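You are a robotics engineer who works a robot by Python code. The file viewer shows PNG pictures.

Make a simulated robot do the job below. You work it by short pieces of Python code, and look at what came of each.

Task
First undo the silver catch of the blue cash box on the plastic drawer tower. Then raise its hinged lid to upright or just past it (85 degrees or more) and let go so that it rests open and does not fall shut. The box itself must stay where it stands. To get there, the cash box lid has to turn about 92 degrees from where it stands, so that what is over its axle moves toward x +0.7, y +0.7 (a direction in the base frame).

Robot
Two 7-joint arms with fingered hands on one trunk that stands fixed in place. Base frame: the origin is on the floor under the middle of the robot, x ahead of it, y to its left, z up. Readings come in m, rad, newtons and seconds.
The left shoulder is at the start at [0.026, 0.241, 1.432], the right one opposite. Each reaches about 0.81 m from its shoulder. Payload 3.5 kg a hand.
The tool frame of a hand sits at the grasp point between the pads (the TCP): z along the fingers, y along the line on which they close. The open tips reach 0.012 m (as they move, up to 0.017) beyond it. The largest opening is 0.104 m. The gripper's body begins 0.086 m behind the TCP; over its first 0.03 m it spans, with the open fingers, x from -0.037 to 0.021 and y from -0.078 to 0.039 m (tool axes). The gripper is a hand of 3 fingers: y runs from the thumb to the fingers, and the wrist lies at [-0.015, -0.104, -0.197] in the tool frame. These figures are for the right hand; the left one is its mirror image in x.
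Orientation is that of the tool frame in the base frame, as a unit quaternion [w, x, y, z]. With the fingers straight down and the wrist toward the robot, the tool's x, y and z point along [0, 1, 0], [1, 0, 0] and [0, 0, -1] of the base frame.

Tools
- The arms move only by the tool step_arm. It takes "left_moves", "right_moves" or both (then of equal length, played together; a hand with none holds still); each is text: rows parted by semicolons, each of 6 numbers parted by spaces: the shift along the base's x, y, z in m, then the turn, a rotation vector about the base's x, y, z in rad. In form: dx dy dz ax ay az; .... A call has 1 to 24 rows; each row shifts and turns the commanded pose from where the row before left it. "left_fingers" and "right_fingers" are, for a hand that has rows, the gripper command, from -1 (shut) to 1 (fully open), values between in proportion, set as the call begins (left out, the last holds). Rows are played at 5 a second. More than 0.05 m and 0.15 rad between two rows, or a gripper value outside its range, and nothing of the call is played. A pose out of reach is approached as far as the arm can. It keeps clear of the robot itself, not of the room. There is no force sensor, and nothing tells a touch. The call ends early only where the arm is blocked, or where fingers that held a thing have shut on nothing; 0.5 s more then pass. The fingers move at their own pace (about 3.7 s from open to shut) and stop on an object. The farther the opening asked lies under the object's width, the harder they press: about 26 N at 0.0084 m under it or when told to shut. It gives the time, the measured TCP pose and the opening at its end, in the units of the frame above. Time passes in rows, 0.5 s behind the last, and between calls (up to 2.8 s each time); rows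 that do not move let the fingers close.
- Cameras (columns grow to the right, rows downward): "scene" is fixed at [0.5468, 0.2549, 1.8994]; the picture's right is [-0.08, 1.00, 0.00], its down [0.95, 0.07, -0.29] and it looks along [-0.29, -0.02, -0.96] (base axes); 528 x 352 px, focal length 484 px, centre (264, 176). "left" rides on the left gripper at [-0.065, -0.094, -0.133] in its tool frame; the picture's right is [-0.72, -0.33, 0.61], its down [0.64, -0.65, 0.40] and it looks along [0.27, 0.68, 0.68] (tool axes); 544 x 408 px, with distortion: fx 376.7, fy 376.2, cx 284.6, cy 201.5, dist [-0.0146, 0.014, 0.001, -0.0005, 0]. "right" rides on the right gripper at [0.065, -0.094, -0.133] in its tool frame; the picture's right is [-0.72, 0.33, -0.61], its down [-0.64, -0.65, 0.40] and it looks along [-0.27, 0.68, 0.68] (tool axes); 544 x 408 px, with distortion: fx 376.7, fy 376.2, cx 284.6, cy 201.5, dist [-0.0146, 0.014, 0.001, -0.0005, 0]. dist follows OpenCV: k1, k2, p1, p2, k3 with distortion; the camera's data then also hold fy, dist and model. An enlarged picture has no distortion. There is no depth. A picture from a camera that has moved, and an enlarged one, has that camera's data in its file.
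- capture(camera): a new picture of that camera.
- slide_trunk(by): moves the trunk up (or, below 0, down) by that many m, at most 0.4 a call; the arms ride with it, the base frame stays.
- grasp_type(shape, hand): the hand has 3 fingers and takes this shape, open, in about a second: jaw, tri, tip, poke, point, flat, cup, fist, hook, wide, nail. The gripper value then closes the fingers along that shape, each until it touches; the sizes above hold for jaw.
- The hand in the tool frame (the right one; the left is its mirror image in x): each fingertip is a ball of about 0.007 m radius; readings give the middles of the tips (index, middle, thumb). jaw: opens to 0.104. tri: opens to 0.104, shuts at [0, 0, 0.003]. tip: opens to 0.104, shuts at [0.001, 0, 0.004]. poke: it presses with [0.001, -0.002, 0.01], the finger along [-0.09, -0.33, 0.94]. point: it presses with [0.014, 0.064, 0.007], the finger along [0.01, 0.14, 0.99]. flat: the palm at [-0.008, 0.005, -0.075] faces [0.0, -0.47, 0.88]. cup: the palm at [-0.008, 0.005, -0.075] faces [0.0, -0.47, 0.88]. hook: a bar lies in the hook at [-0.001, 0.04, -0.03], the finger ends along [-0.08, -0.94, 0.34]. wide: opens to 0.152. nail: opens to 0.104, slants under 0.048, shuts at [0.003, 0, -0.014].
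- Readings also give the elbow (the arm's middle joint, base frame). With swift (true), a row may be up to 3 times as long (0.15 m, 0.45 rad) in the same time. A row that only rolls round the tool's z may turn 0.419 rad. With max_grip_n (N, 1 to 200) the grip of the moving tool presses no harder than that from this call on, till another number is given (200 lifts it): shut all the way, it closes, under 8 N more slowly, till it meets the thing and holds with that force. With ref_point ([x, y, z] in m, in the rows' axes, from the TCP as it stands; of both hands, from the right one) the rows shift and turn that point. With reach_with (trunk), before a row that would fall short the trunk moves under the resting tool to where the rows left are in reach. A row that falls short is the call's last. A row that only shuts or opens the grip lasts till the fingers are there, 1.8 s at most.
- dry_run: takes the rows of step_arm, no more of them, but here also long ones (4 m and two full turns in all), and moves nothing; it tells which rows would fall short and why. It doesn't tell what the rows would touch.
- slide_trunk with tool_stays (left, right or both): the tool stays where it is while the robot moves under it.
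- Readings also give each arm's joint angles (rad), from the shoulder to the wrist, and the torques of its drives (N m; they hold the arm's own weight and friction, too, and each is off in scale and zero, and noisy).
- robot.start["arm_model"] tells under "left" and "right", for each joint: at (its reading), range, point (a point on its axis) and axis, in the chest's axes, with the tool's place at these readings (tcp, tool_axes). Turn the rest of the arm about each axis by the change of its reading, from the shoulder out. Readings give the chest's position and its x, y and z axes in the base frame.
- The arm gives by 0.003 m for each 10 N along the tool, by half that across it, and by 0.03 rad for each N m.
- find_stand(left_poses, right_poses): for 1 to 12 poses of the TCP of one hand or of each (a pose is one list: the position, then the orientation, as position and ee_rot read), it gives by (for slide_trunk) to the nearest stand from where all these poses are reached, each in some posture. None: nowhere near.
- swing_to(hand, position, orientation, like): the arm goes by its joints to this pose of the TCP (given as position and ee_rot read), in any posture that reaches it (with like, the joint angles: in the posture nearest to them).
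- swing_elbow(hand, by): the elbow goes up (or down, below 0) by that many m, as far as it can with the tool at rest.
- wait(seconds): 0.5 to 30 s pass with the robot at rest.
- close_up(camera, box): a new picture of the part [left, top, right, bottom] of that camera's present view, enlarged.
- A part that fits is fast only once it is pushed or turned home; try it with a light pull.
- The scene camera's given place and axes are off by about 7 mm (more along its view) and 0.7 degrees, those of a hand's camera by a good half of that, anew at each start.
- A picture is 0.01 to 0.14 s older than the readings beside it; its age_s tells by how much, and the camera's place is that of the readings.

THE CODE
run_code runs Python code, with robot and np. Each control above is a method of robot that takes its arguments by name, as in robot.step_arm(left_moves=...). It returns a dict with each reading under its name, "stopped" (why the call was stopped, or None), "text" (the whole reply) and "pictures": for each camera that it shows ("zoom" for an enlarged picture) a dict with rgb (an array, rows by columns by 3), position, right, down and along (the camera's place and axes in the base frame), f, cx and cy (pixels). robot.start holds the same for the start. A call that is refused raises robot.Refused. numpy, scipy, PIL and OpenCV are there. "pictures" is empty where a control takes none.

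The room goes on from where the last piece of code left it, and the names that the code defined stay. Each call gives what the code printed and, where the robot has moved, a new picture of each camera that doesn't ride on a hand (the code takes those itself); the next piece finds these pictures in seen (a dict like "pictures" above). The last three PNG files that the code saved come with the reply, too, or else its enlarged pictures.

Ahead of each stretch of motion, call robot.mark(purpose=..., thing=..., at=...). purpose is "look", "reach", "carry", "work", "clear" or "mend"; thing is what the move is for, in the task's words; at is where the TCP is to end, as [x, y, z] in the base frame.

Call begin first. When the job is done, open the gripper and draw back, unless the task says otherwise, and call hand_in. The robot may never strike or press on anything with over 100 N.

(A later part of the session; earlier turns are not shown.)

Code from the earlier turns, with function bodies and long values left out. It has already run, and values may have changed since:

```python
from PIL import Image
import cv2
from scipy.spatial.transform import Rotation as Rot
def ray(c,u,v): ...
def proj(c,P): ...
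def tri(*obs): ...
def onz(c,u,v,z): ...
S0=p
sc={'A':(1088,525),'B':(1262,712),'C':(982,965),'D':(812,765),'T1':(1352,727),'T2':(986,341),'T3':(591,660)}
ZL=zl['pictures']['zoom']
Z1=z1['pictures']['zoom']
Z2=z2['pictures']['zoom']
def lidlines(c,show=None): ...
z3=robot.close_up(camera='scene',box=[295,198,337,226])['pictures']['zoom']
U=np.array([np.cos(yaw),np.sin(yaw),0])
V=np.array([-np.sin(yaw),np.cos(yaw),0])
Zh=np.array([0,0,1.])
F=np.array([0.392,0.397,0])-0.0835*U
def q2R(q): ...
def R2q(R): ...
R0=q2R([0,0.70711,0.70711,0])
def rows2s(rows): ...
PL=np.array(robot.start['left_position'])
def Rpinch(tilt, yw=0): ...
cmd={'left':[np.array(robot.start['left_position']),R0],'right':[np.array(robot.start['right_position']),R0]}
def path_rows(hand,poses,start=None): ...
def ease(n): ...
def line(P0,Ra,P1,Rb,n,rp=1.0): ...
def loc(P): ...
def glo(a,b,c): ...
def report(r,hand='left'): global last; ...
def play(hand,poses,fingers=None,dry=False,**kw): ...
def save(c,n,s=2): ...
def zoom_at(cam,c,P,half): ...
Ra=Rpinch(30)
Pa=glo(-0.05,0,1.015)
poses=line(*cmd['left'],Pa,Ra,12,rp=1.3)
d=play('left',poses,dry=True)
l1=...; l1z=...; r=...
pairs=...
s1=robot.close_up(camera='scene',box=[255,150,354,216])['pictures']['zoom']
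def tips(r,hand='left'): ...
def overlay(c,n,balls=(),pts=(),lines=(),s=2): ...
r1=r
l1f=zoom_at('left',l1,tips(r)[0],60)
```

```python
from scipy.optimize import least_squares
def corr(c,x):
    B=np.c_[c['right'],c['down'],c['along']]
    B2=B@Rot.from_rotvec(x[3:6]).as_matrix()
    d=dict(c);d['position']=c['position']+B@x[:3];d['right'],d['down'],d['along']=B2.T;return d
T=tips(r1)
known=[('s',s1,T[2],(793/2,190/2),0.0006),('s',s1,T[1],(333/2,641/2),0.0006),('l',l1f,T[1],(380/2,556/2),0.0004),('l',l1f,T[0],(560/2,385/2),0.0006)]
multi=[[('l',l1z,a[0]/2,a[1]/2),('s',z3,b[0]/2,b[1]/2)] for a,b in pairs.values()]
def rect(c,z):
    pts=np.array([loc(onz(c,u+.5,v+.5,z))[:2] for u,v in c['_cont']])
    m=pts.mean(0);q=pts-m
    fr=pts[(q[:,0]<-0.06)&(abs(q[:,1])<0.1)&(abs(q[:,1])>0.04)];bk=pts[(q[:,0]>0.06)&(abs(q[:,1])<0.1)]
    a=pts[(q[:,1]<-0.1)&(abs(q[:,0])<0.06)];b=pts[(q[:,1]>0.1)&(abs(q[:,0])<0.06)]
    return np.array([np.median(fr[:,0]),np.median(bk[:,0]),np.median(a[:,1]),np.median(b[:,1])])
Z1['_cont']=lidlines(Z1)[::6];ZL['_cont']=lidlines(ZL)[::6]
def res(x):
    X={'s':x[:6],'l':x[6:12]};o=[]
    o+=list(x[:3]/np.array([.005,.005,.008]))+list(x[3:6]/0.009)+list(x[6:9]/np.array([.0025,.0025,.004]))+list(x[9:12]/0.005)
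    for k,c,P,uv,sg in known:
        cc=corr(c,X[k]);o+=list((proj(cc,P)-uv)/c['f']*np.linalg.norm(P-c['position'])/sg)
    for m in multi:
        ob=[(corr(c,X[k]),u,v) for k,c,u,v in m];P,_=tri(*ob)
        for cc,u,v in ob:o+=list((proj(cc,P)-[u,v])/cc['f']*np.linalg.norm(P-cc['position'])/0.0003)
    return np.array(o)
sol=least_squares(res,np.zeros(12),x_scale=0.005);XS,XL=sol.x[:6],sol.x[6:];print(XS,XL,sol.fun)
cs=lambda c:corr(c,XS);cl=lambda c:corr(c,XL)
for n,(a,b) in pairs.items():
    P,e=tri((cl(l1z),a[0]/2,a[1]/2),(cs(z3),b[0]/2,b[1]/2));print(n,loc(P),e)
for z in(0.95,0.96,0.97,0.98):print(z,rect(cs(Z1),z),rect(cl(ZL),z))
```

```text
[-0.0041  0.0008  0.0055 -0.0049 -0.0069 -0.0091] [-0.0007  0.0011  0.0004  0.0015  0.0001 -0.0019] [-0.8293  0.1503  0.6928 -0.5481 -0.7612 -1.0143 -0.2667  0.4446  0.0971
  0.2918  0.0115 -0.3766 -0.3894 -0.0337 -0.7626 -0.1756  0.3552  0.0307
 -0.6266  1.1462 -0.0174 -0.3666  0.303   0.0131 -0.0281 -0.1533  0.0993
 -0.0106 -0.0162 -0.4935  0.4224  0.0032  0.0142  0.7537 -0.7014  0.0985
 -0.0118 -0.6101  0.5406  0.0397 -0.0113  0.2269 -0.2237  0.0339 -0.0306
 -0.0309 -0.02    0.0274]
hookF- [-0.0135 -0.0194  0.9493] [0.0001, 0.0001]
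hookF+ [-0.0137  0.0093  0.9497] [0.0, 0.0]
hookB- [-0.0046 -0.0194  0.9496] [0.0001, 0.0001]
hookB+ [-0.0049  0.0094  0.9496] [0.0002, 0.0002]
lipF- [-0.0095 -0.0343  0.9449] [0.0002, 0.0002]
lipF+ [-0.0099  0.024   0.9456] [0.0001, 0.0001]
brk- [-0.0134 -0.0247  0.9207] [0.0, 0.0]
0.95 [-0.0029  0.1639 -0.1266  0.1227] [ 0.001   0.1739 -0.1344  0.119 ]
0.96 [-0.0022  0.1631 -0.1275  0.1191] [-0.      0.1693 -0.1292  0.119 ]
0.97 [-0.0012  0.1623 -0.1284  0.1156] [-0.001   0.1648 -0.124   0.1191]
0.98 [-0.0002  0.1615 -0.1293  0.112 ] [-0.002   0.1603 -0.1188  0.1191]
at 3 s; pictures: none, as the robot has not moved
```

```python
def onp(c,u,v,ax,val):
    o,d=ray(c,u,v);n=[U,V,Zh][ax];t=(val-loc(o)[ax])/(d@n);return loc(o+t*d)
c=cl(l1z)
for n,uv,ax,val in[('flap bot +',(908,422),1,0.0094),('flap bot -',(715,139),1,-0.0194),('flap bot + back',(893,441),1,0.0094),('flap mid front',(700,452),1,0.0094),('flap mid back',(700,470),1,0.0094),
 ('lip bot front +',(722,670),1,0.024),('lip bot front -',(362,54),1,-0.0343),('lip top back +',(622,732),1,0.024),('lip bot back',(672,728),1,0.024),('hook under back',(518,543),1,0.0094),
 ('brk top front',(870,490),1,0.0147),('brk bot front',(955,474),1,0.0147),('brk top back',(780,590),1,0.0147),('brk bot back',(860,578),1,0.0147),('brk top front in',(845,447),0,-0.0134)]:
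    print(n,onp(c,uv[0]/2,uv[1]/2,ax,val))
# table spots
print('spot',[ (loc(P),e) for P,e in [tri((cl(l1),918/2,575/2),(cs(s1),501/2,288/2)),tri((cl(l1),858/2,461/2),(cs(Z2),92,244))]])
print('box bottom',onp(cl(l1),900/2,690/2,2,0.885))
zh=robot.close_up(camera='scene',box=[320,240,440,320])['pictures']['zoom'];save(zh,'zh')
l1c=robot.close_up(camera='left',box=[260,170,400,275])['pictures']['zoom'];save(l1c,'l1c')
for n in('T1','T2','T3'): print(n,loc(onz(cs(S0),sc[n][0]/3,sc[n][1]/3,0.885)))
print('marker',loc(onz(cs(S0),772/3,620/3,0.893)),loc(onz(cs(S0),898/3,492/3,0.893)))
```

```text
flap bot + [-0.0142  0.0094  0.9137]
flap bot - [-0.0135 -0.0194  0.9129]
flap bot + back [-0.0116  0.0094  0.9134]
flap mid front [-0.0143  0.0094  0.9353]
flap mid back [-0.0116  0.0094  0.9336]
lip bot front + [-0.01    0.024   0.9407]
lip bot front - [-0.0091 -0.0343  0.9397]
lip top back + [-0.003   0.024   0.9458]
lip bot back [-0.002   0.024   0.9404]
hook under back [-0.0048  0.0094  0.9473]
brk top front [-0.0147  0.0147  0.9222]
brk bot front [-0.0151  0.0147  0.9135]
brk top back [-0.001   0.0147  0.9222]
brk bot back [-0.0006  0.0147  0.9133]
brk top front in [-0.0134  0.0102  0.9205]
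spot [(array([-0.0747,  0.0268,  0.951 ]), [0.0056, 0.0056]), (array([-0.0341, -0.0412,  0.8833]), [0.0002, 0.0002])]
box bottom [0.0081 0.0228 0.885 ]
T1 [0.216  0.1844 0.885 ]
T2 [-0.1643  0.1832  0.885 ]
T3 [-0.1602 -0.1948  0.885 ]
marker [-0.0993 -0.079   0.893 ] [-0.1144  0.0517  0.893 ]
at 3 s; pictures: zh.png, l1c.png
```

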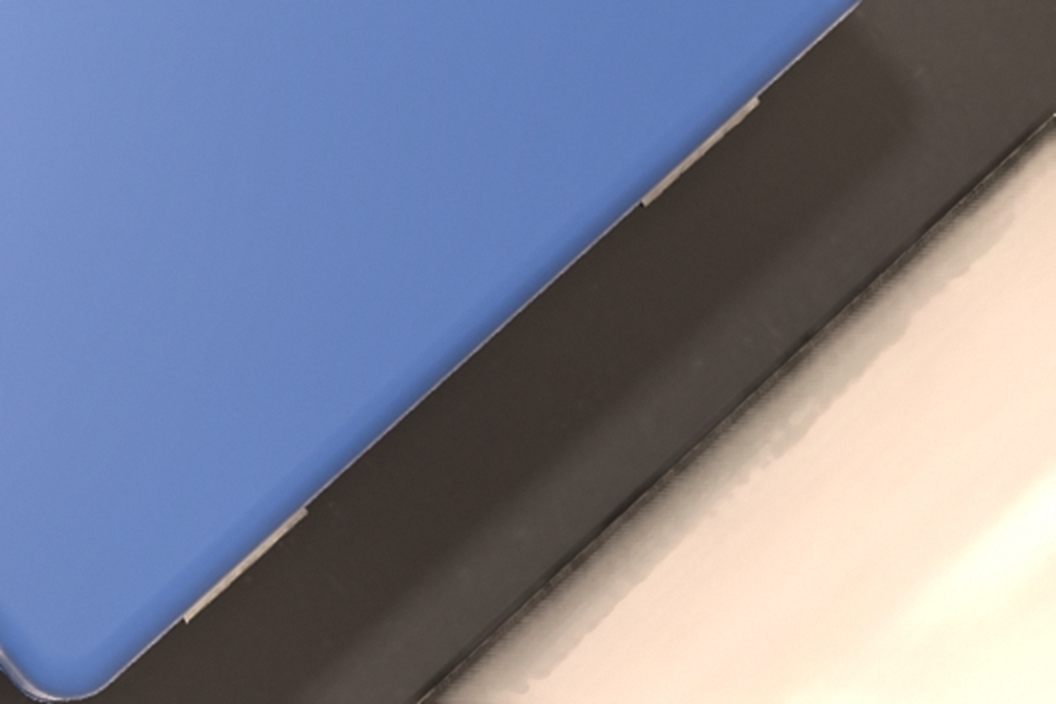

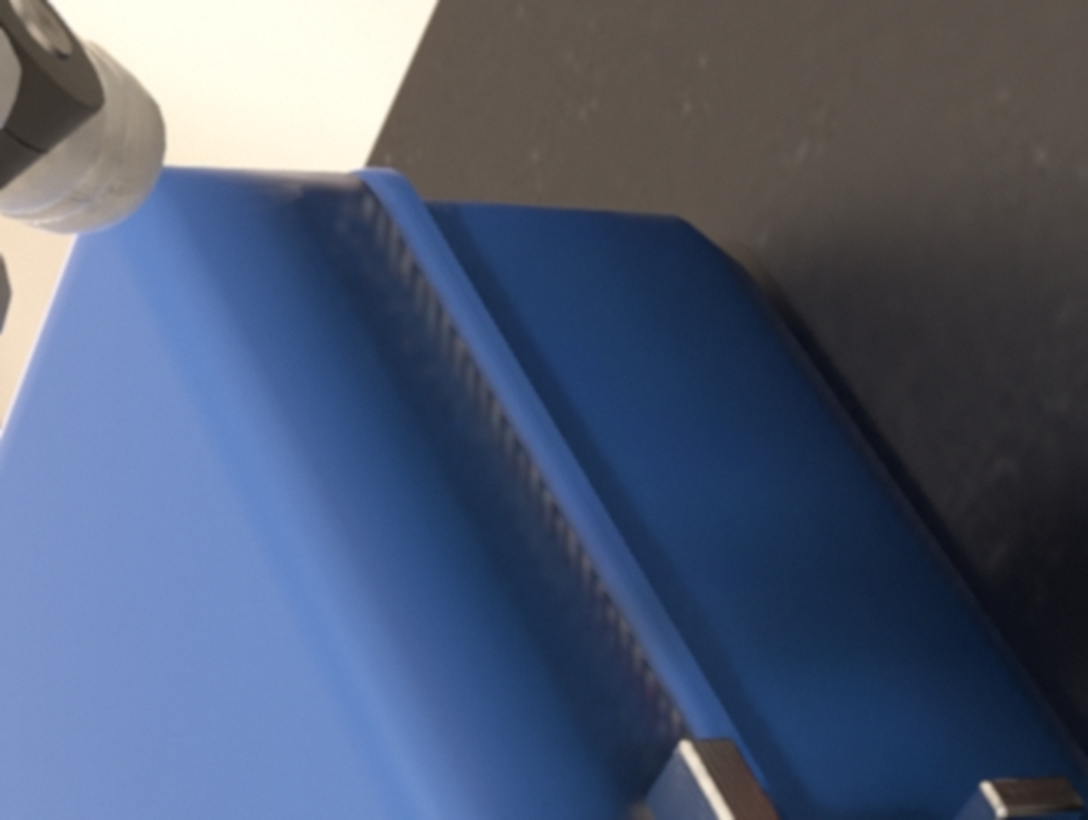

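```python
VC=-0.005
robot.mark(purpose='reach',thing='silver catch of the cash box',at=[float(x) for x in glo(-0.017,VC,0.953)])
r=robot.grasp_type(shape='tip',hand='left');report(r)
l2=robot.capture(camera='left')['pictures']['left'];overlay(cl(l2),'l2',tips(r))
print('spot',[ (loc(P),e) for P,e in [tri((cl(l1),918/2,575/2),(cs(Z2),219,180))]])
test=[(glo(-0.017,VC,0.953),Rpinch(45)),(glo(-0.035,VC,0.945),Rpinch(52)),(glo(-0.048,VC,0.922),Rpinch(60)),(glo(-0.012,VC,0.932),Rpinch(60))]
for th in(15,30,45,60,75,92,100):
    t=np.radians(th);test.append((glo(0.164-0.174*np.cos(t),VC,0.941+0.174*np.sin(t)),Rpinch(60-th*0.45)))
d=play('left',test,dry=True)
```

```text
t 3.7 stopped None P [0.2976 0.3047 1.014 ] loc [-0.0485  0.0008  1.014 ] err [ 0.0015  0.0008 -0.001 ] roterr [ 0.0038 -0.0021  0.0019] w 0.1032
 q [-0.627, 0.572, 0.024, 2.314, 0.304, -0.796, -0.545] tau [0.09, 2.99, 2.45, 4.22, -0.08, 0.62, 0.13] elbow [-0.1043, 0.4074, 1.2129] chest [0.0062, -0.0008, 1.4324]
 tips tool [[-0.0012, 0.0581, 0.0022], [0.0096, -0.0042, -0.0422], [0.0, -0.0587, 0.0018]] loc [array([-0.0483, -0.0573,  1.0114]), array([-0.0615,  0.0049,  1.0553]), array([-0.0477,  0.0595,  1.0125])]
spot [(array([-0.0245,  0.0012,  0.8837]), [0.0002, 0.0002])]
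max step 0.0704 0.2618 11
every row is in reach
left fingertips at the last pose, as now bent (base frame): [[0.515, 0.432, 1.108], [0.47, 0.474, 1.154], [0.433, 0.515, 1.109]]
at 4 s; pictures: scene, l2.png
```

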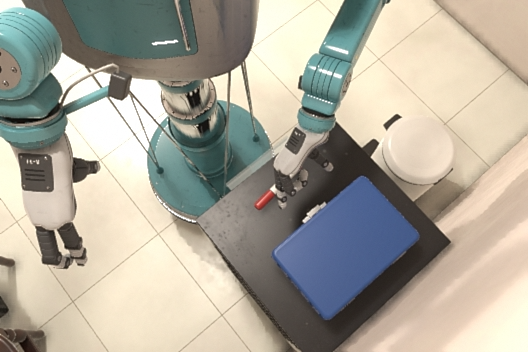

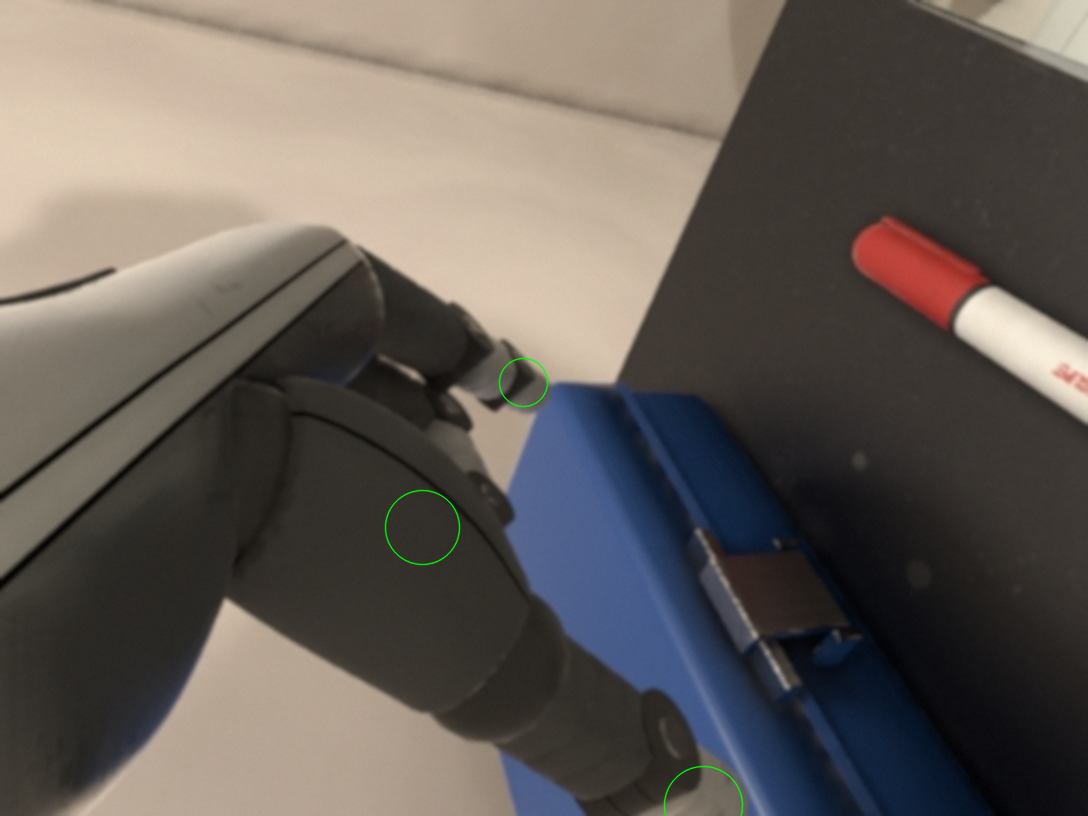

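```python
BO=np.array([-0.0005,0,0.0035])
def ballpose(a,b,c,tilt):
    R=Rpinch(tilt);return glo(a,b,c)-R.apply(BO),R
poses=line(*cmd['left'],*ballpose(-0.019,VC,0.9555,45),9)
r=play('left',poses,fingers=-0.2)
def boxlines():
    L=[]
    def bx(u0,u1,v0,v1,z0,z1):
        for u in(u0,u1):
            for v in(v0,v1):L.append((glo(u,v,z0),glo(u,v,z1)))
            for z in(z0,z1):L.append((glo(u,v0,z),glo(u,v1,z)))
        for v in(v0,v1):
            for z in(z0,z1):L.append((glo(u0,v,z),glo(u1,v,z)))
    bx(-0.0097,-0.002,-0.0343,0.024,0.9402,0.9452)
    bx(-0.0137,-0.0047,-0.0194,0.0094,0.947,0.9495)
    bx(-0.014,-0.001,0.0102,0.0147,0.913,0.9215)
    bx(-0.014,-0.001,-0.0247,-0.0202,0.913,0.9215)
    return L
def look(r,n,P=None,half=90,lines=True):
    P=glo(-0.012,VC,0.94) if P is None else P
    a=robot.capture(camera='left')['pictures']['left']
    b=zoom_at('left',cl(a),P,half);s=zoom_at('scene',cs(S0),P,44)
    L=boxlines() if lines else ()
    save(a,n+'a');overlay(cl(b),n+'b',tips(r)[::2],lines=L);overlay(cs(s),n+'s',tips(r)[::2],lines=L)
    return a,b,s
v3=look(r,'v3');r3=r
```

```text
max step 0.0088 0.0363 9
t 5.9 stopped None P [0.3205 0.3205 0.9565] loc [-0.0211 -0.0041  0.9565] err [-0.      0.0009 -0.0018] roterr [-0.0012  0.0038  0.0017] w 0.0411
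 q [-0.583, 0.375, -0.038, 2.032, -0.024, -0.454, -0.649] tau [-0.33, 1.19, 2.16, 4.45, -0.17, 0.66, 0.1] elbow [-0.1081, 0.3534, 1.186] chest [0.0064, -0.0007, 1.4324]
 tips tool [[-0.0008, 0.0268, 0.0039], [0.0092, -0.0043, -0.0472], [-0.0003, -0.0286, 0.0032]] loc [array([-0.0189, -0.0309,  0.9531]), array([-0.0479,  0.0001,  0.9965]), array([-0.0191,  0.0245,  0.9541])]
at 6 s; pictures: scene, v3a.png, v3b.png, v3s.png
```

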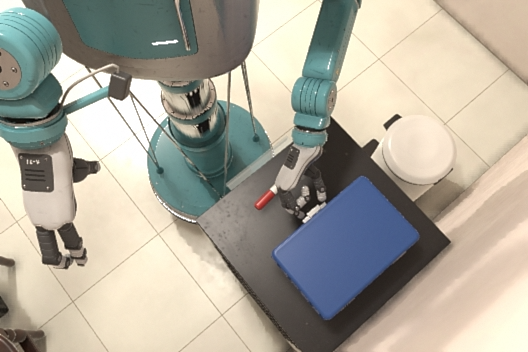

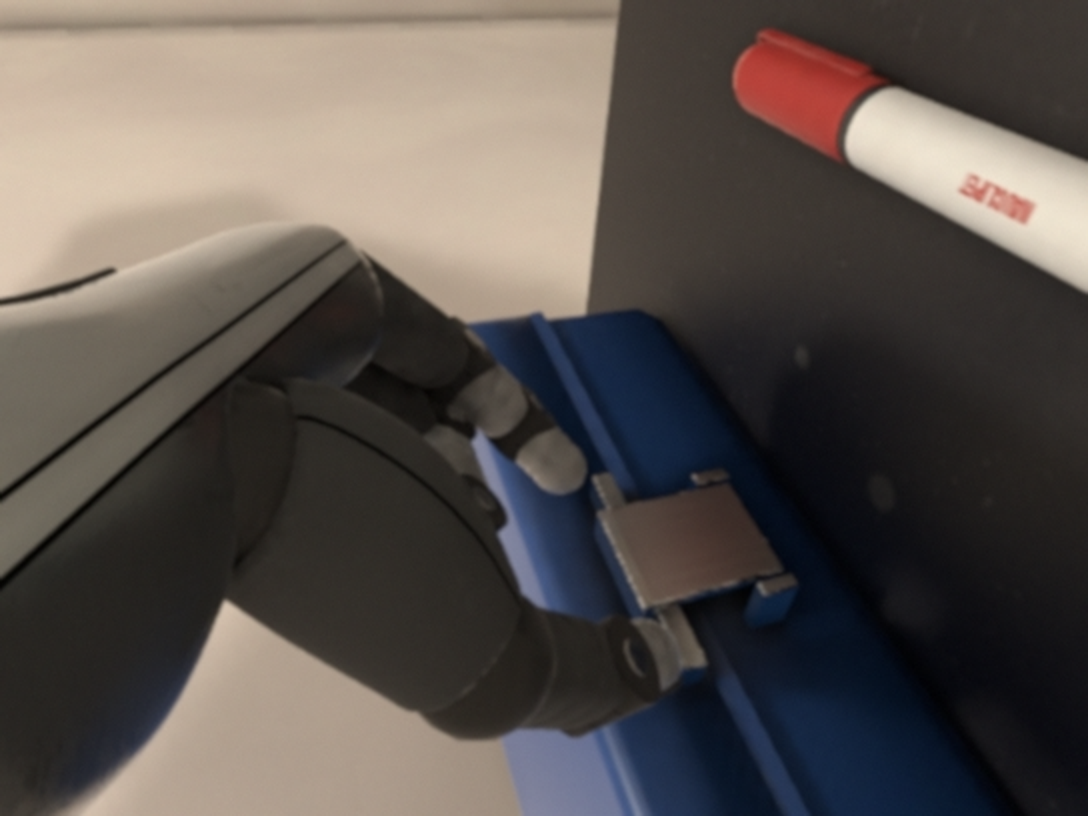

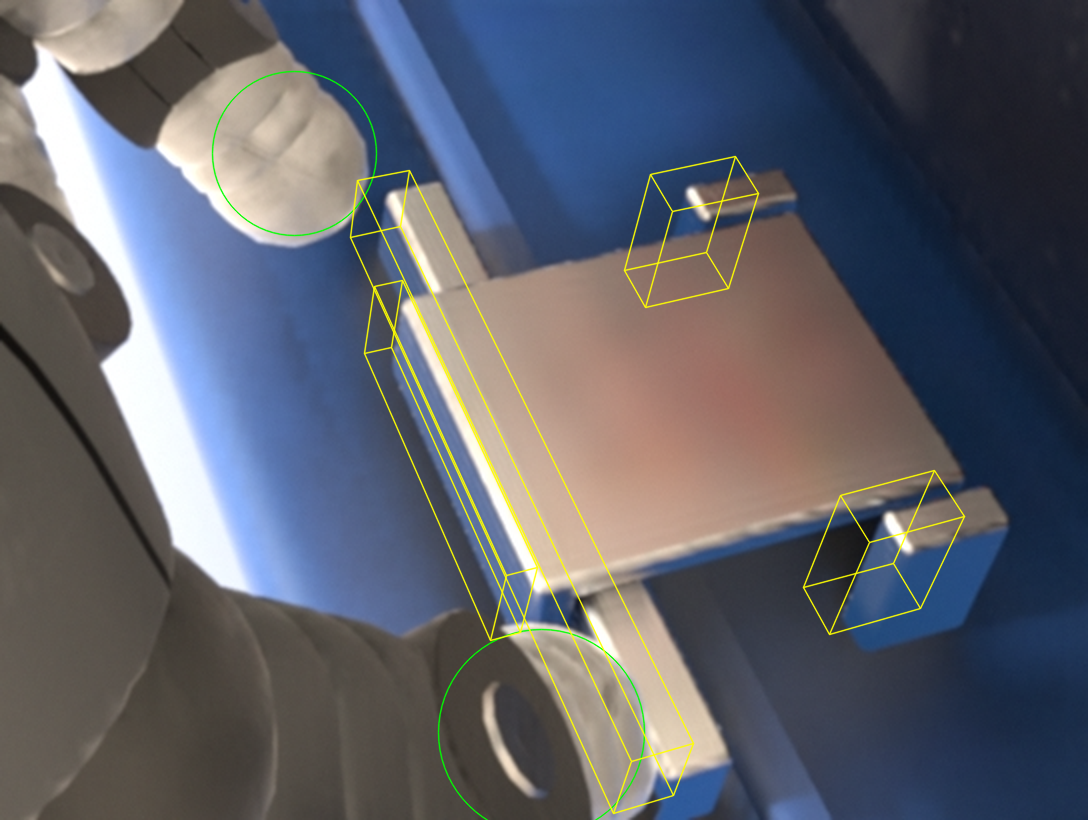

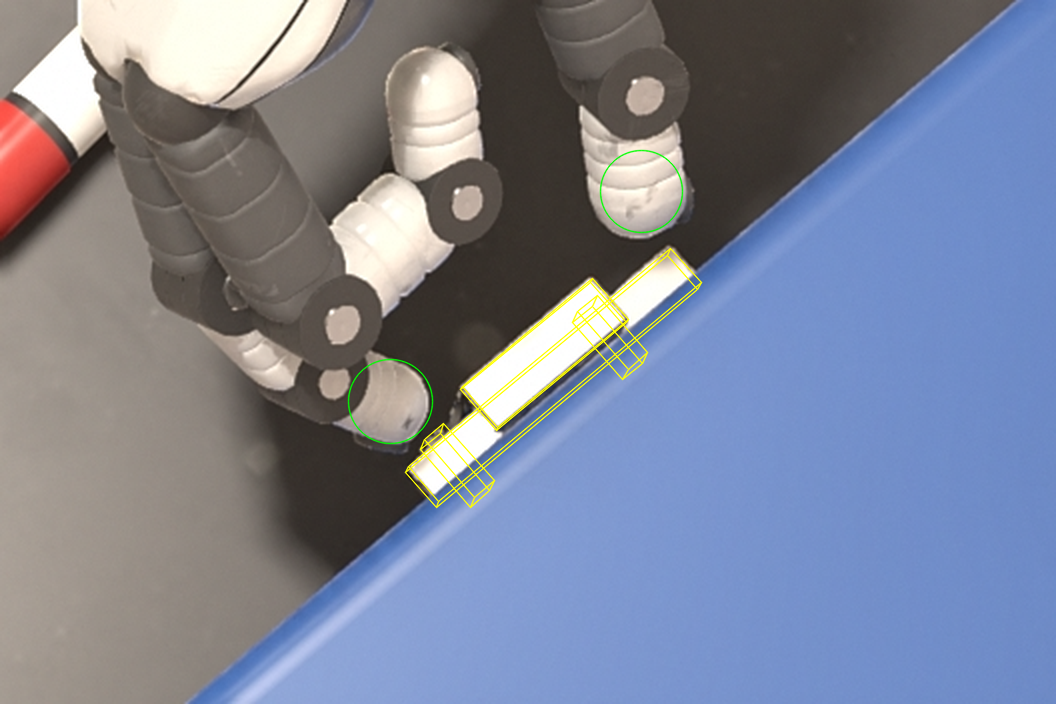

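```python
T3=tips(r3)
known+= [('s',v3[2],T3[2],(638/2,192/2),0.0006),('s',v3[2],T3[0],(388/2,402/2),0.0006),('l',v3[1],T3[0],(288/2,162/2),0.0004)]
p3={'hookF-':(403,303),'hookF+':(541,591),'lipF-':(388,195),'lipF+':(672,778),'brk-':(688,189)}
multi={n:[('l1',l1z,a[0]/2,a[1]/2),('s',z3,b[0]/2,b[1]/2)]+([('l',v3[1],p3[n][0]/2,p3[n][1]/2)] if n in p3 else []) for n,(a,b) in pairs.items()}
for n,a,b in[('brk+',(870,490),(908,551)),('brk+bot',(955,474),(1009,522)),('flapb-',(715,139),(797,212)),('flapb+',(908,422),(964,478)),('lipb+',(722,670),(729,763)),('lipb-',(362,54),(440,182)),('brk+back',(780,590),(864,651))]:
    multi[n]=[('l1',l1z,a[0]/2,a[1]/2),('l',v3[1],b[0]/2,b[1]/2)]
multi['spot']=[('l1',l1,918/2,575/2),('s',Z2,219,180),('l',v3[0],881/2,493/2)]
multi['spot2']=[('l1',l1,858/2,461/2),('s',Z2,92,244),('l',v3[0],801/2,356/2)]
def XX(x): return {'s':x[:6],'l':x[6:12],'l1':x[6:12]+x[12:18]}
def res(x):
    X=XX(x);o=[]
    o+=list(x[:3]/np.array([.005,.005,.008]))+list(x[3:6]/0.009)+list(x[6:9]/np.array([.0025,.0025,.004]))+list(x[9:12]/0.005)+list(x[12:15]/0.0005)+list(x[15:18]/0.002)
    for k,c,P,uv,sg in known:
        cc=corr(c,X[k]);o+=list((proj(cc,P)-uv)/c['f']*np.linalg.norm(P-c['position'])/sg)
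    for m in multi.values():
        ob=[(corr(c,X[k]),u,v) for k,c,u,v in m];P,_=tri(*ob)
        for cc,u,v in ob:o+=list((proj(cc,P)-[u,v])/cc['f']*np.linalg.norm(P-cc['position'])/0.0003)
    return np.array(o)
sol=least_squares(res,np.zeros(18),x_scale=0.005);XS,XL=sol.x[:6],sol.x[6:12];print(sol.x,sol.fun[:32],np.abs(sol.fun[32:]).max())
X=XX(sol.x)
for n,m in multi.items():
    P,e=tri(*[(corr(c,X[k]),u,v) for k,c,u,v in m]);print(n,loc(P),e)
for z in(0.95,0.96,0.97,0.98):print(z,rect(cs(Z1),z),rect(cl(ZL),z))
overlay(cl(v3[1]),'v3b',T3[::2])
```

```text
[-0.0073  0.0007  0.006  -0.0052 -0.003  -0.0111 -0.0014 -0.0008  0.0006
 -0.0056  0.0044 -0.0039  0.0009  0.0004 -0.0007 -0.002   0.0034 -0.0009] [-1.4614  0.1316  0.7461 -0.58   -0.3333 -1.2333 -0.5622 -0.3328  0.1504
 -1.1157  0.8726 -0.7773  1.7857  0.8996 -1.3175 -0.9855  1.7183 -0.4678
 -1.032   0.1094 -1.4625 -0.2657 -0.2242  0.9962 -0.9097  1.8806 -0.2902
 -0.1823 -0.511  -0.1922  0.907  -0.3325] 1.0725344057414727
hookF- [-0.0133 -0.0183  0.9471] [0.0001, 0.0002, 0.0002]
hookF+ [-0.0135  0.0105  0.9471] [0.0001, 0.0001, 0.0001]
hookB- [-0.0044 -0.0184  0.9472] [0.0002, 0.0002]
hookB+ [-0.0047  0.0106  0.9471] [0.0002, 0.0002]
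lipF- [-0.0092 -0.0332  0.9424] [0.0001, 0.0003, 0.0002]
lipF+ [-0.0097  0.0253  0.9427] [0.0003, 0.0001, 0.0003]
brk- [-0.0132 -0.0235  0.9179] [0.0, 0.0, 0.0]
brk+ [-0.0132  0.0152  0.9178] [0.0001, 0.0001]
brk+bot [-0.0134  0.0152  0.9087] [0.0, 0.0]
flapb- [-0.0127 -0.0188  0.9093] [0.0001, 0.0001]
flapb+ [-0.0134  0.0104  0.91  ] [0.0001, 0.0001]
lipb+ [-0.0093  0.0252  0.9377] [0.0001, 0.0001]
lipb- [-0.0092 -0.0331  0.9374] [0.0001, 0.0001]
brk+back [0.0005 0.0155 0.918 ] [0.0, 0.0]
spot [-0.0243  0.0026  0.8803] [0.0, 0.0001, 0.0001]
spot2 [-0.034  -0.0401  0.8802] [0.0001, 0.0001, 0.0002]
0.95 [-0.0025  0.1643 -0.126   0.1235] [-0.0012  0.1715 -0.1334  0.1197]
0.96 [-0.0018  0.1635 -0.1269  0.12  ] [-0.0021  0.1671 -0.1283  0.1196]
0.97 [-0.0008  0.1627 -0.1279  0.1164] [-0.0031  0.1626 -0.1231  0.1196]
0.98 [ 0.0002  0.1619 -0.1288  0.1128] [-0.004   0.1581 -0.118   0.1196]
at 6 s; pictures: v3b.png
```

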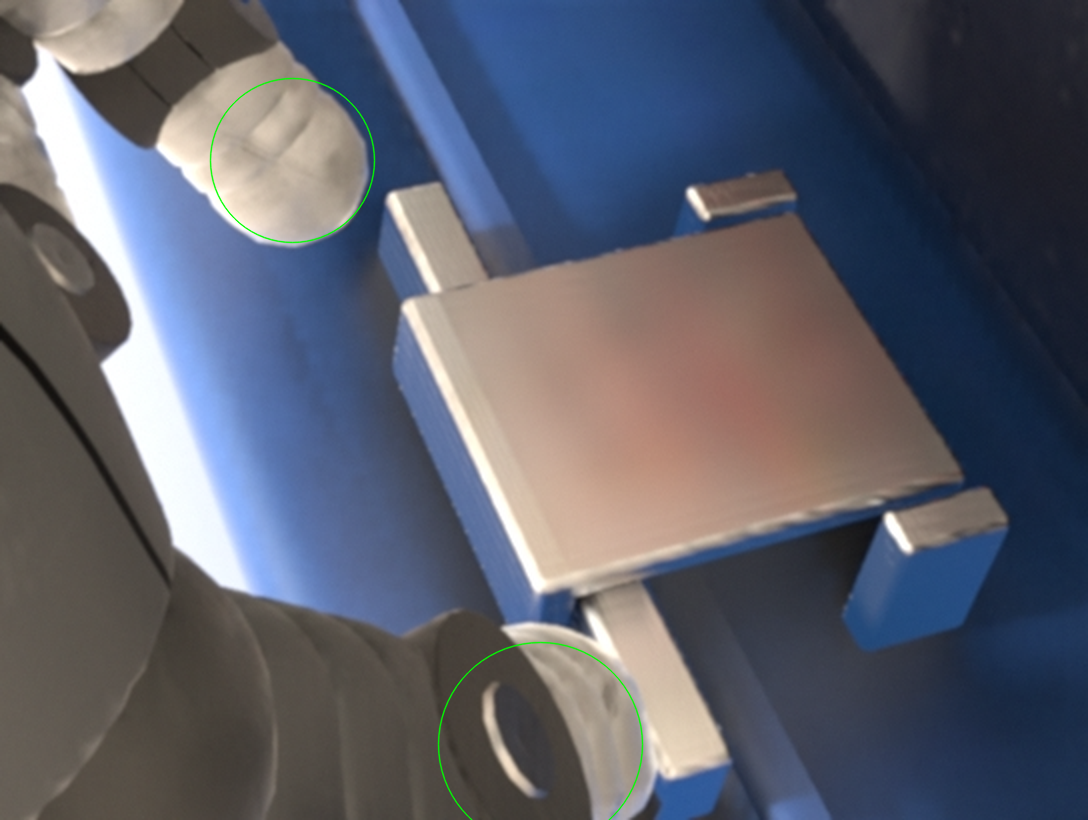

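```python
VC=-0.004
def boxlines():
    L=[]
    def bx(u0,u1,v0,v1,z0,z1):
        for u in(u0,u1):
            for v in(v0,v1):L.append((glo(u,v,z0),glo(u,v,z1)))
            for z in(z0,z1):L.append((glo(u,v0,z),glo(u,v1,z)))
        for v in(v0,v1):
            for z in(z0,z1):L.append((glo(u0,v,z),glo(u1,v,z)))
    bx(-0.0095,-0.002,-0.0332,0.0253,0.9375,0.9425)
    bx(-0.0133,0.0,0.011,0.0153,0.9087,0.9179)
    bx(-0.0133,0.0,-0.0235,-0.019,0.9087,0.9179)
    return L
P1=cmd['left'][0]+0.0046*U-0.0003*V-0.0058*Zh
robot.mark(purpose='reach',thing='silver catch of the cash box',at=[float(x) for x in P1])
r=play('left',line(*cmd['left'],P1,cmd['left'][1],3))
r=play('left',[tuple(cmd['left'])],fingers=-1,max_grip_n=15)
v4=look(r,'v4');r4=r
```

```text
max step 0.003 0.0 3
t 7.0 stopped None P [0.3235 0.3236 0.9523] loc [-0.0168 -0.004   0.9523] err [-0.0003  0.0013 -0.0002] roterr [-0.0039  0.0007 -0.    ] w 0.0404
 q [-0.571, 0.382, -0.042, 2.004, -0.017, -0.435, -0.648] tau [-0.16, 2.27, 2.74, 3.67, -0.16, 0.4, 0.12] elbow [-0.1063, 0.3558, 1.1817] chest [0.0059, -0.0011, 1.4324]
 tips tool [[-0.0008, 0.0268, 0.0039], [0.0092, -0.0043, -0.0472], [-0.0003, -0.0286, 0.0032]] loc [array([-0.0146, -0.0308,  0.949 ]), array([-0.0436,  0.0004,  0.9923]), array([-0.0148,  0.0246,  0.9498])]
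max step 0.0 0.0 1
t 8.7 stopped None P [0.3249 0.3225 0.9527] loc [-0.0166 -0.0058  0.9527] err [-0.0001 -0.0005  0.0002] roterr [-0.0022  0.0014  0.0007] w 0.0202
 q [-0.571, 0.38, -0.042, 2.007, -0.021, -0.438, -0.648] tau [-0.43, 2.1, 3.25, 2.96, -0.34, 0.19, 0.06] elbow [-0.1043, 0.3523, 1.1806] chest [0.0054, -0.0011, 1.4322]
 tips tool [[-0.0018, 0.0119, 0.0032], [0.0085, -0.0031, -0.0543], [-0.0009, -0.0175, 0.0019]] loc [array([-0.0156, -0.0177,  0.9492]), array([-0.0489, -0.0027,  0.9972]), array([-0.0159,  0.0117,  0.9507])]
at 9 s; pictures: scene, v4a.png, v4b.png, v4s.png
```

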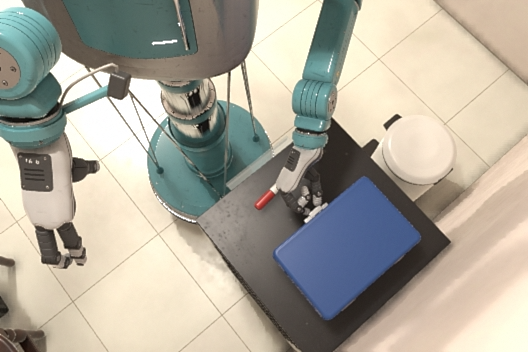

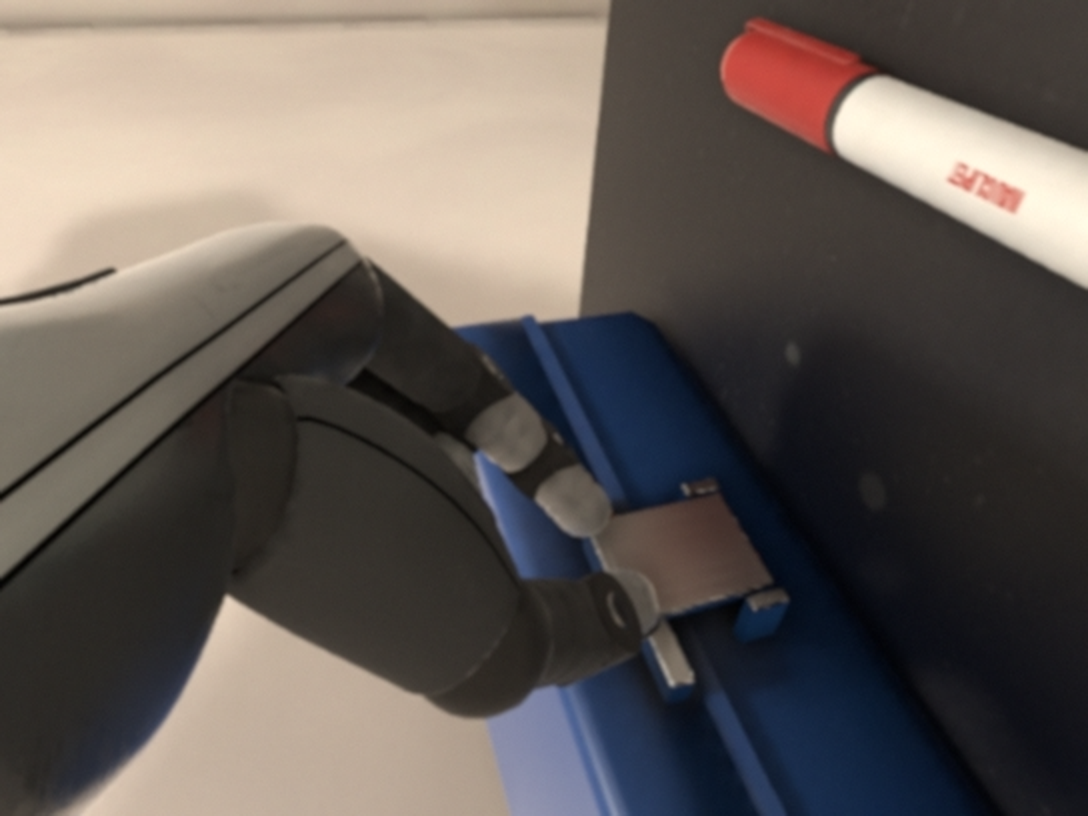

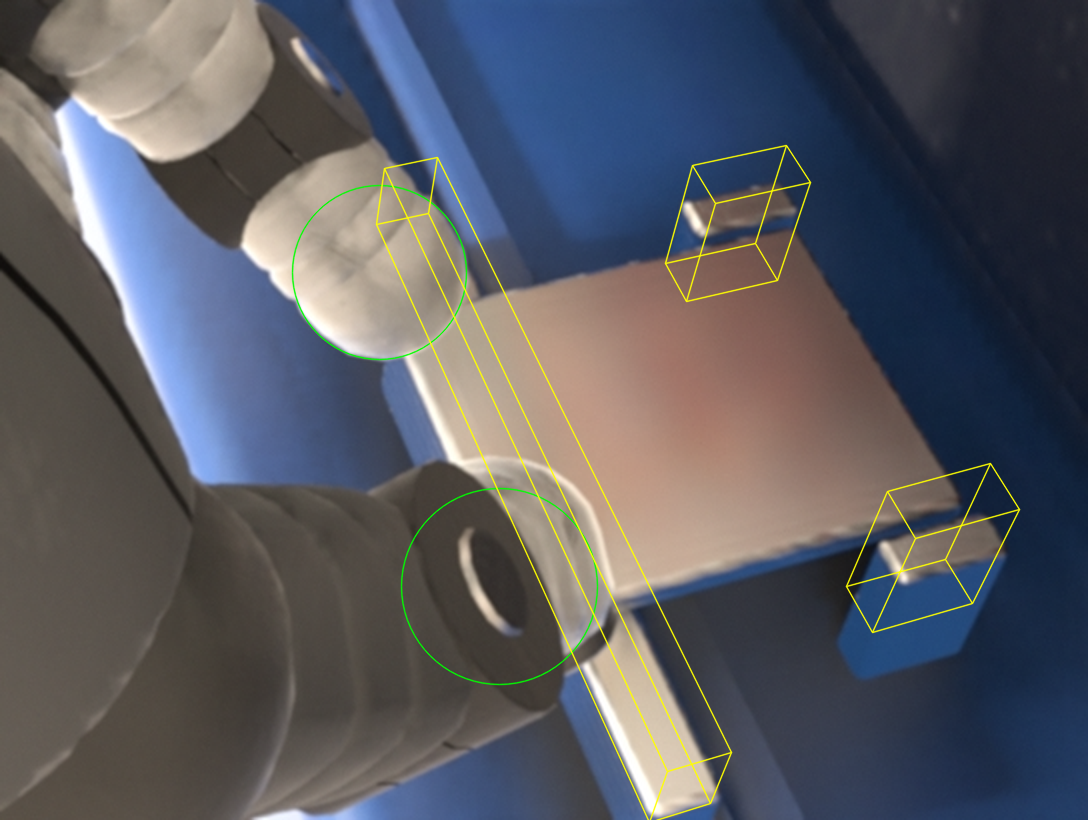

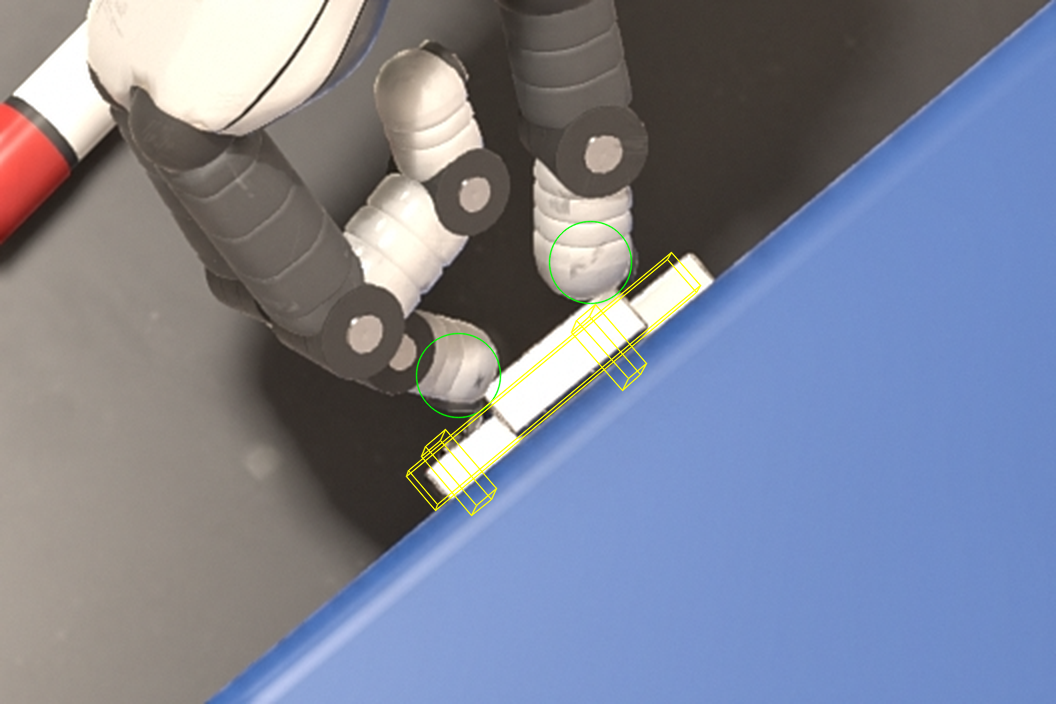

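```python
def edges(c,z=0.96):
    pts=np.array([loc(onz(cs(c),u+.5,v+.5,z))[:2] for u,v in lidlines(c)])
    q=pts-[0.082,-0.003]
    fr=pts[(q[:,0]<-0.06)&(abs(q[:,1])<0.1)&(abs(q[:,1])>0.045)];bk=pts[(q[:,0]>0.06)&(abs(q[:,1])<0.1)]
    a=pts[(q[:,1]<-0.1)&(abs(q[:,0])<0.06)];b=pts[(q[:,1]>0.1)&(abs(q[:,0])<0.06)]
    o=[np.polyfit(fr[:,1],fr[:,0],1),np.polyfit(bk[:,1],bk[:,0],1),np.polyfit(a[:,0],a[:,1],1),np.polyfit(b[:,0],b[:,1],1)]
    return np.array(o).T
def scenez(): return robot.close_up(camera='scene',box=[250,160,450,330])['pictures']['zoom']
E0=edges(Z1);E1=edges(scenez());print(E0);print(E1-E0)
for n,a,b in[('lipF+',(659,812),(693,254))]:
    P,e=tri((cl(v4[1]),a[0]/2,a[1]/2),(cs(v4[2]),b[0]/2,b[1]/2));print(n,loc(P),e)
for n,b,z in[('hookB+',(647,327),.9471),('hookB-',(516,433),.9471),('hookF-',(485,397),.9471),('lipF-',(426,473),.9425),('lid face',(713,280),.9425)]:
    print(n,onp(cs(v4[2]),b[0]/2,b[1]/2,2,z))
print('brk+',onp(cl(v4[1]),903/2,583/2,2,0.9178))
am=robot.start['arm_model']
def jac(r,hand='left'):
    m=am[hand];q=np.array(r[hand+'_joint angles'])-m['at']
    Rr=np.eye(3);t=np.zeros(3);ax=[];pt=[]
    for i in range(7):
        a=Rr@np.array(m['axis'][i]);p_=Rr@np.array(m['point'][i])+t;ax.append(a);pt.append(p_)
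        Q=Rot.from_rotvec(a*q[i]).as_matrix();Rr=Q@Rr;t=Q@(t-p_)+p_
    tcp=Rr@np.array(m['tcp'])+t;C=np.array(r['chest axes']).T
    return np.array([np.c_[U,V,Zh].T@C@np.cross(a,tcp-p_) for a,p_ in zip(ax,pt)])
print(jac(r4))
```

```text
[[-0.0084 -0.0098  0.0096  0.0056]
 [-0.0016  0.1633 -0.1276  0.1195]]
[[ 0.0105  0.0108 -0.0096 -0.0085]
 [ 0.0024  0.0025  0.002   0.002 ]]
lipF+ [-0.0069  0.0273  0.9435] [0.0004, 0.0004]
hookB+ [-0.0019  0.0125  0.9471]
hookB- [-0.0023 -0.0162  0.9471]
hookF- [-0.0101 -0.0162  0.9471]
lipF- [-0.0072 -0.0313  0.9425]
lid face [-0.0013  0.0275  0.9425]
brk+ [-0.0081  0.016   0.9178]
[[ 0.3401 -0.3368  0.2982]
 [ 0.1967  0.1335  0.0691]
 [ 0.416   0.259   0.1534]
 [ 0.0203 -0.2704  0.4054]
 [-0.1028 -0.0585 -0.0476]
 [ 0.0408 -0.1626  0.1479]
 [-0.0314 -0.0121 -0.0185]]
at 9 s; pictures: 051_zoom.png
```

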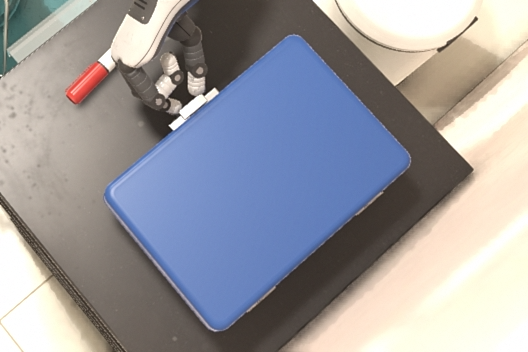

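```python
VC=-0.002
poses=[ballpose(-0.016,-0.0048,0.9535,43),ballpose(-0.0155,-0.004,0.958,38),ballpose(-0.0135,-0.0033,0.961,32),ballpose(-0.0105,-0.0028,0.9615,26),ballpose(-0.0085,-0.0025,0.9605,22),ballpose(-0.0078,-0.0025,0.9585,20)]
robot.mark(purpose='mend',thing='silver catch of the cash box',at=[float(x) for x in poses[-1][0]])
r=play('left',poses)
SH=np.array([0.0025,0.002])
def boxlines():
    L=[]
    def bx(u0,u1,v0,v1,z0,z1):
        u0+=SH[0];u1+=SH[0];v0+=SH[1];v1+=SH[1]
        for u in(u0,u1):
            for v in(v0,v1):L.append((glo(u,v,z0),glo(u,v,z1)))
            for z in(z0,z1):L.append((glo(u,v0,z),glo(u,v1,z)))
        for v in(v0,v1):
            for z in(z0,z1):L.append((glo(u0,v,z),glo(u1,v,z)))
    bx(-0.0095,-0.002,-0.0332,0.0253,0.9375,0.9425)
    bx(-0.0133,0.0,0.011,0.0153,0.9087,0.9179)
    return L
v5=look(r,'v5');r5=r
```

```text
max step 0.0048 0.1047 6
t 10.1 stopped stopped in row 5 (left hand): the held thing left the tool; the commanded pose is now the measured one P [0.3257 0.3299 0.9631] loc [-0.0108 -0.0011  0.9631] err [-0.0023  0.0014  0.0011] roterr [ 0.0498 -0.0507 -0.0021] w 0.0
 q [-0.466, 0.703, -0.063, 2.032, 0.534, -0.668, -0.569] tau [2.25, 4.42, 3.99, 3.51, -0.05, 0.52, 0.13] elbow [-0.053, 0.4338, 1.2133] chest [0.0057, -0.0006, 1.4326]
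 tips tool [[-0.0014, 0.0054, 0.0045], [0.0089, -0.0033, -0.0471], [0.0005, -0.0079, 0.0032]] loc [array([-0.0103, -0.0065,  0.9584]), array([-0.0219,  0.0023,  1.0097]), array([-0.009 ,  0.0068,  0.9604])]
at 10 s; pictures: scene, v5a.png, v5b.png, v5s.png
```

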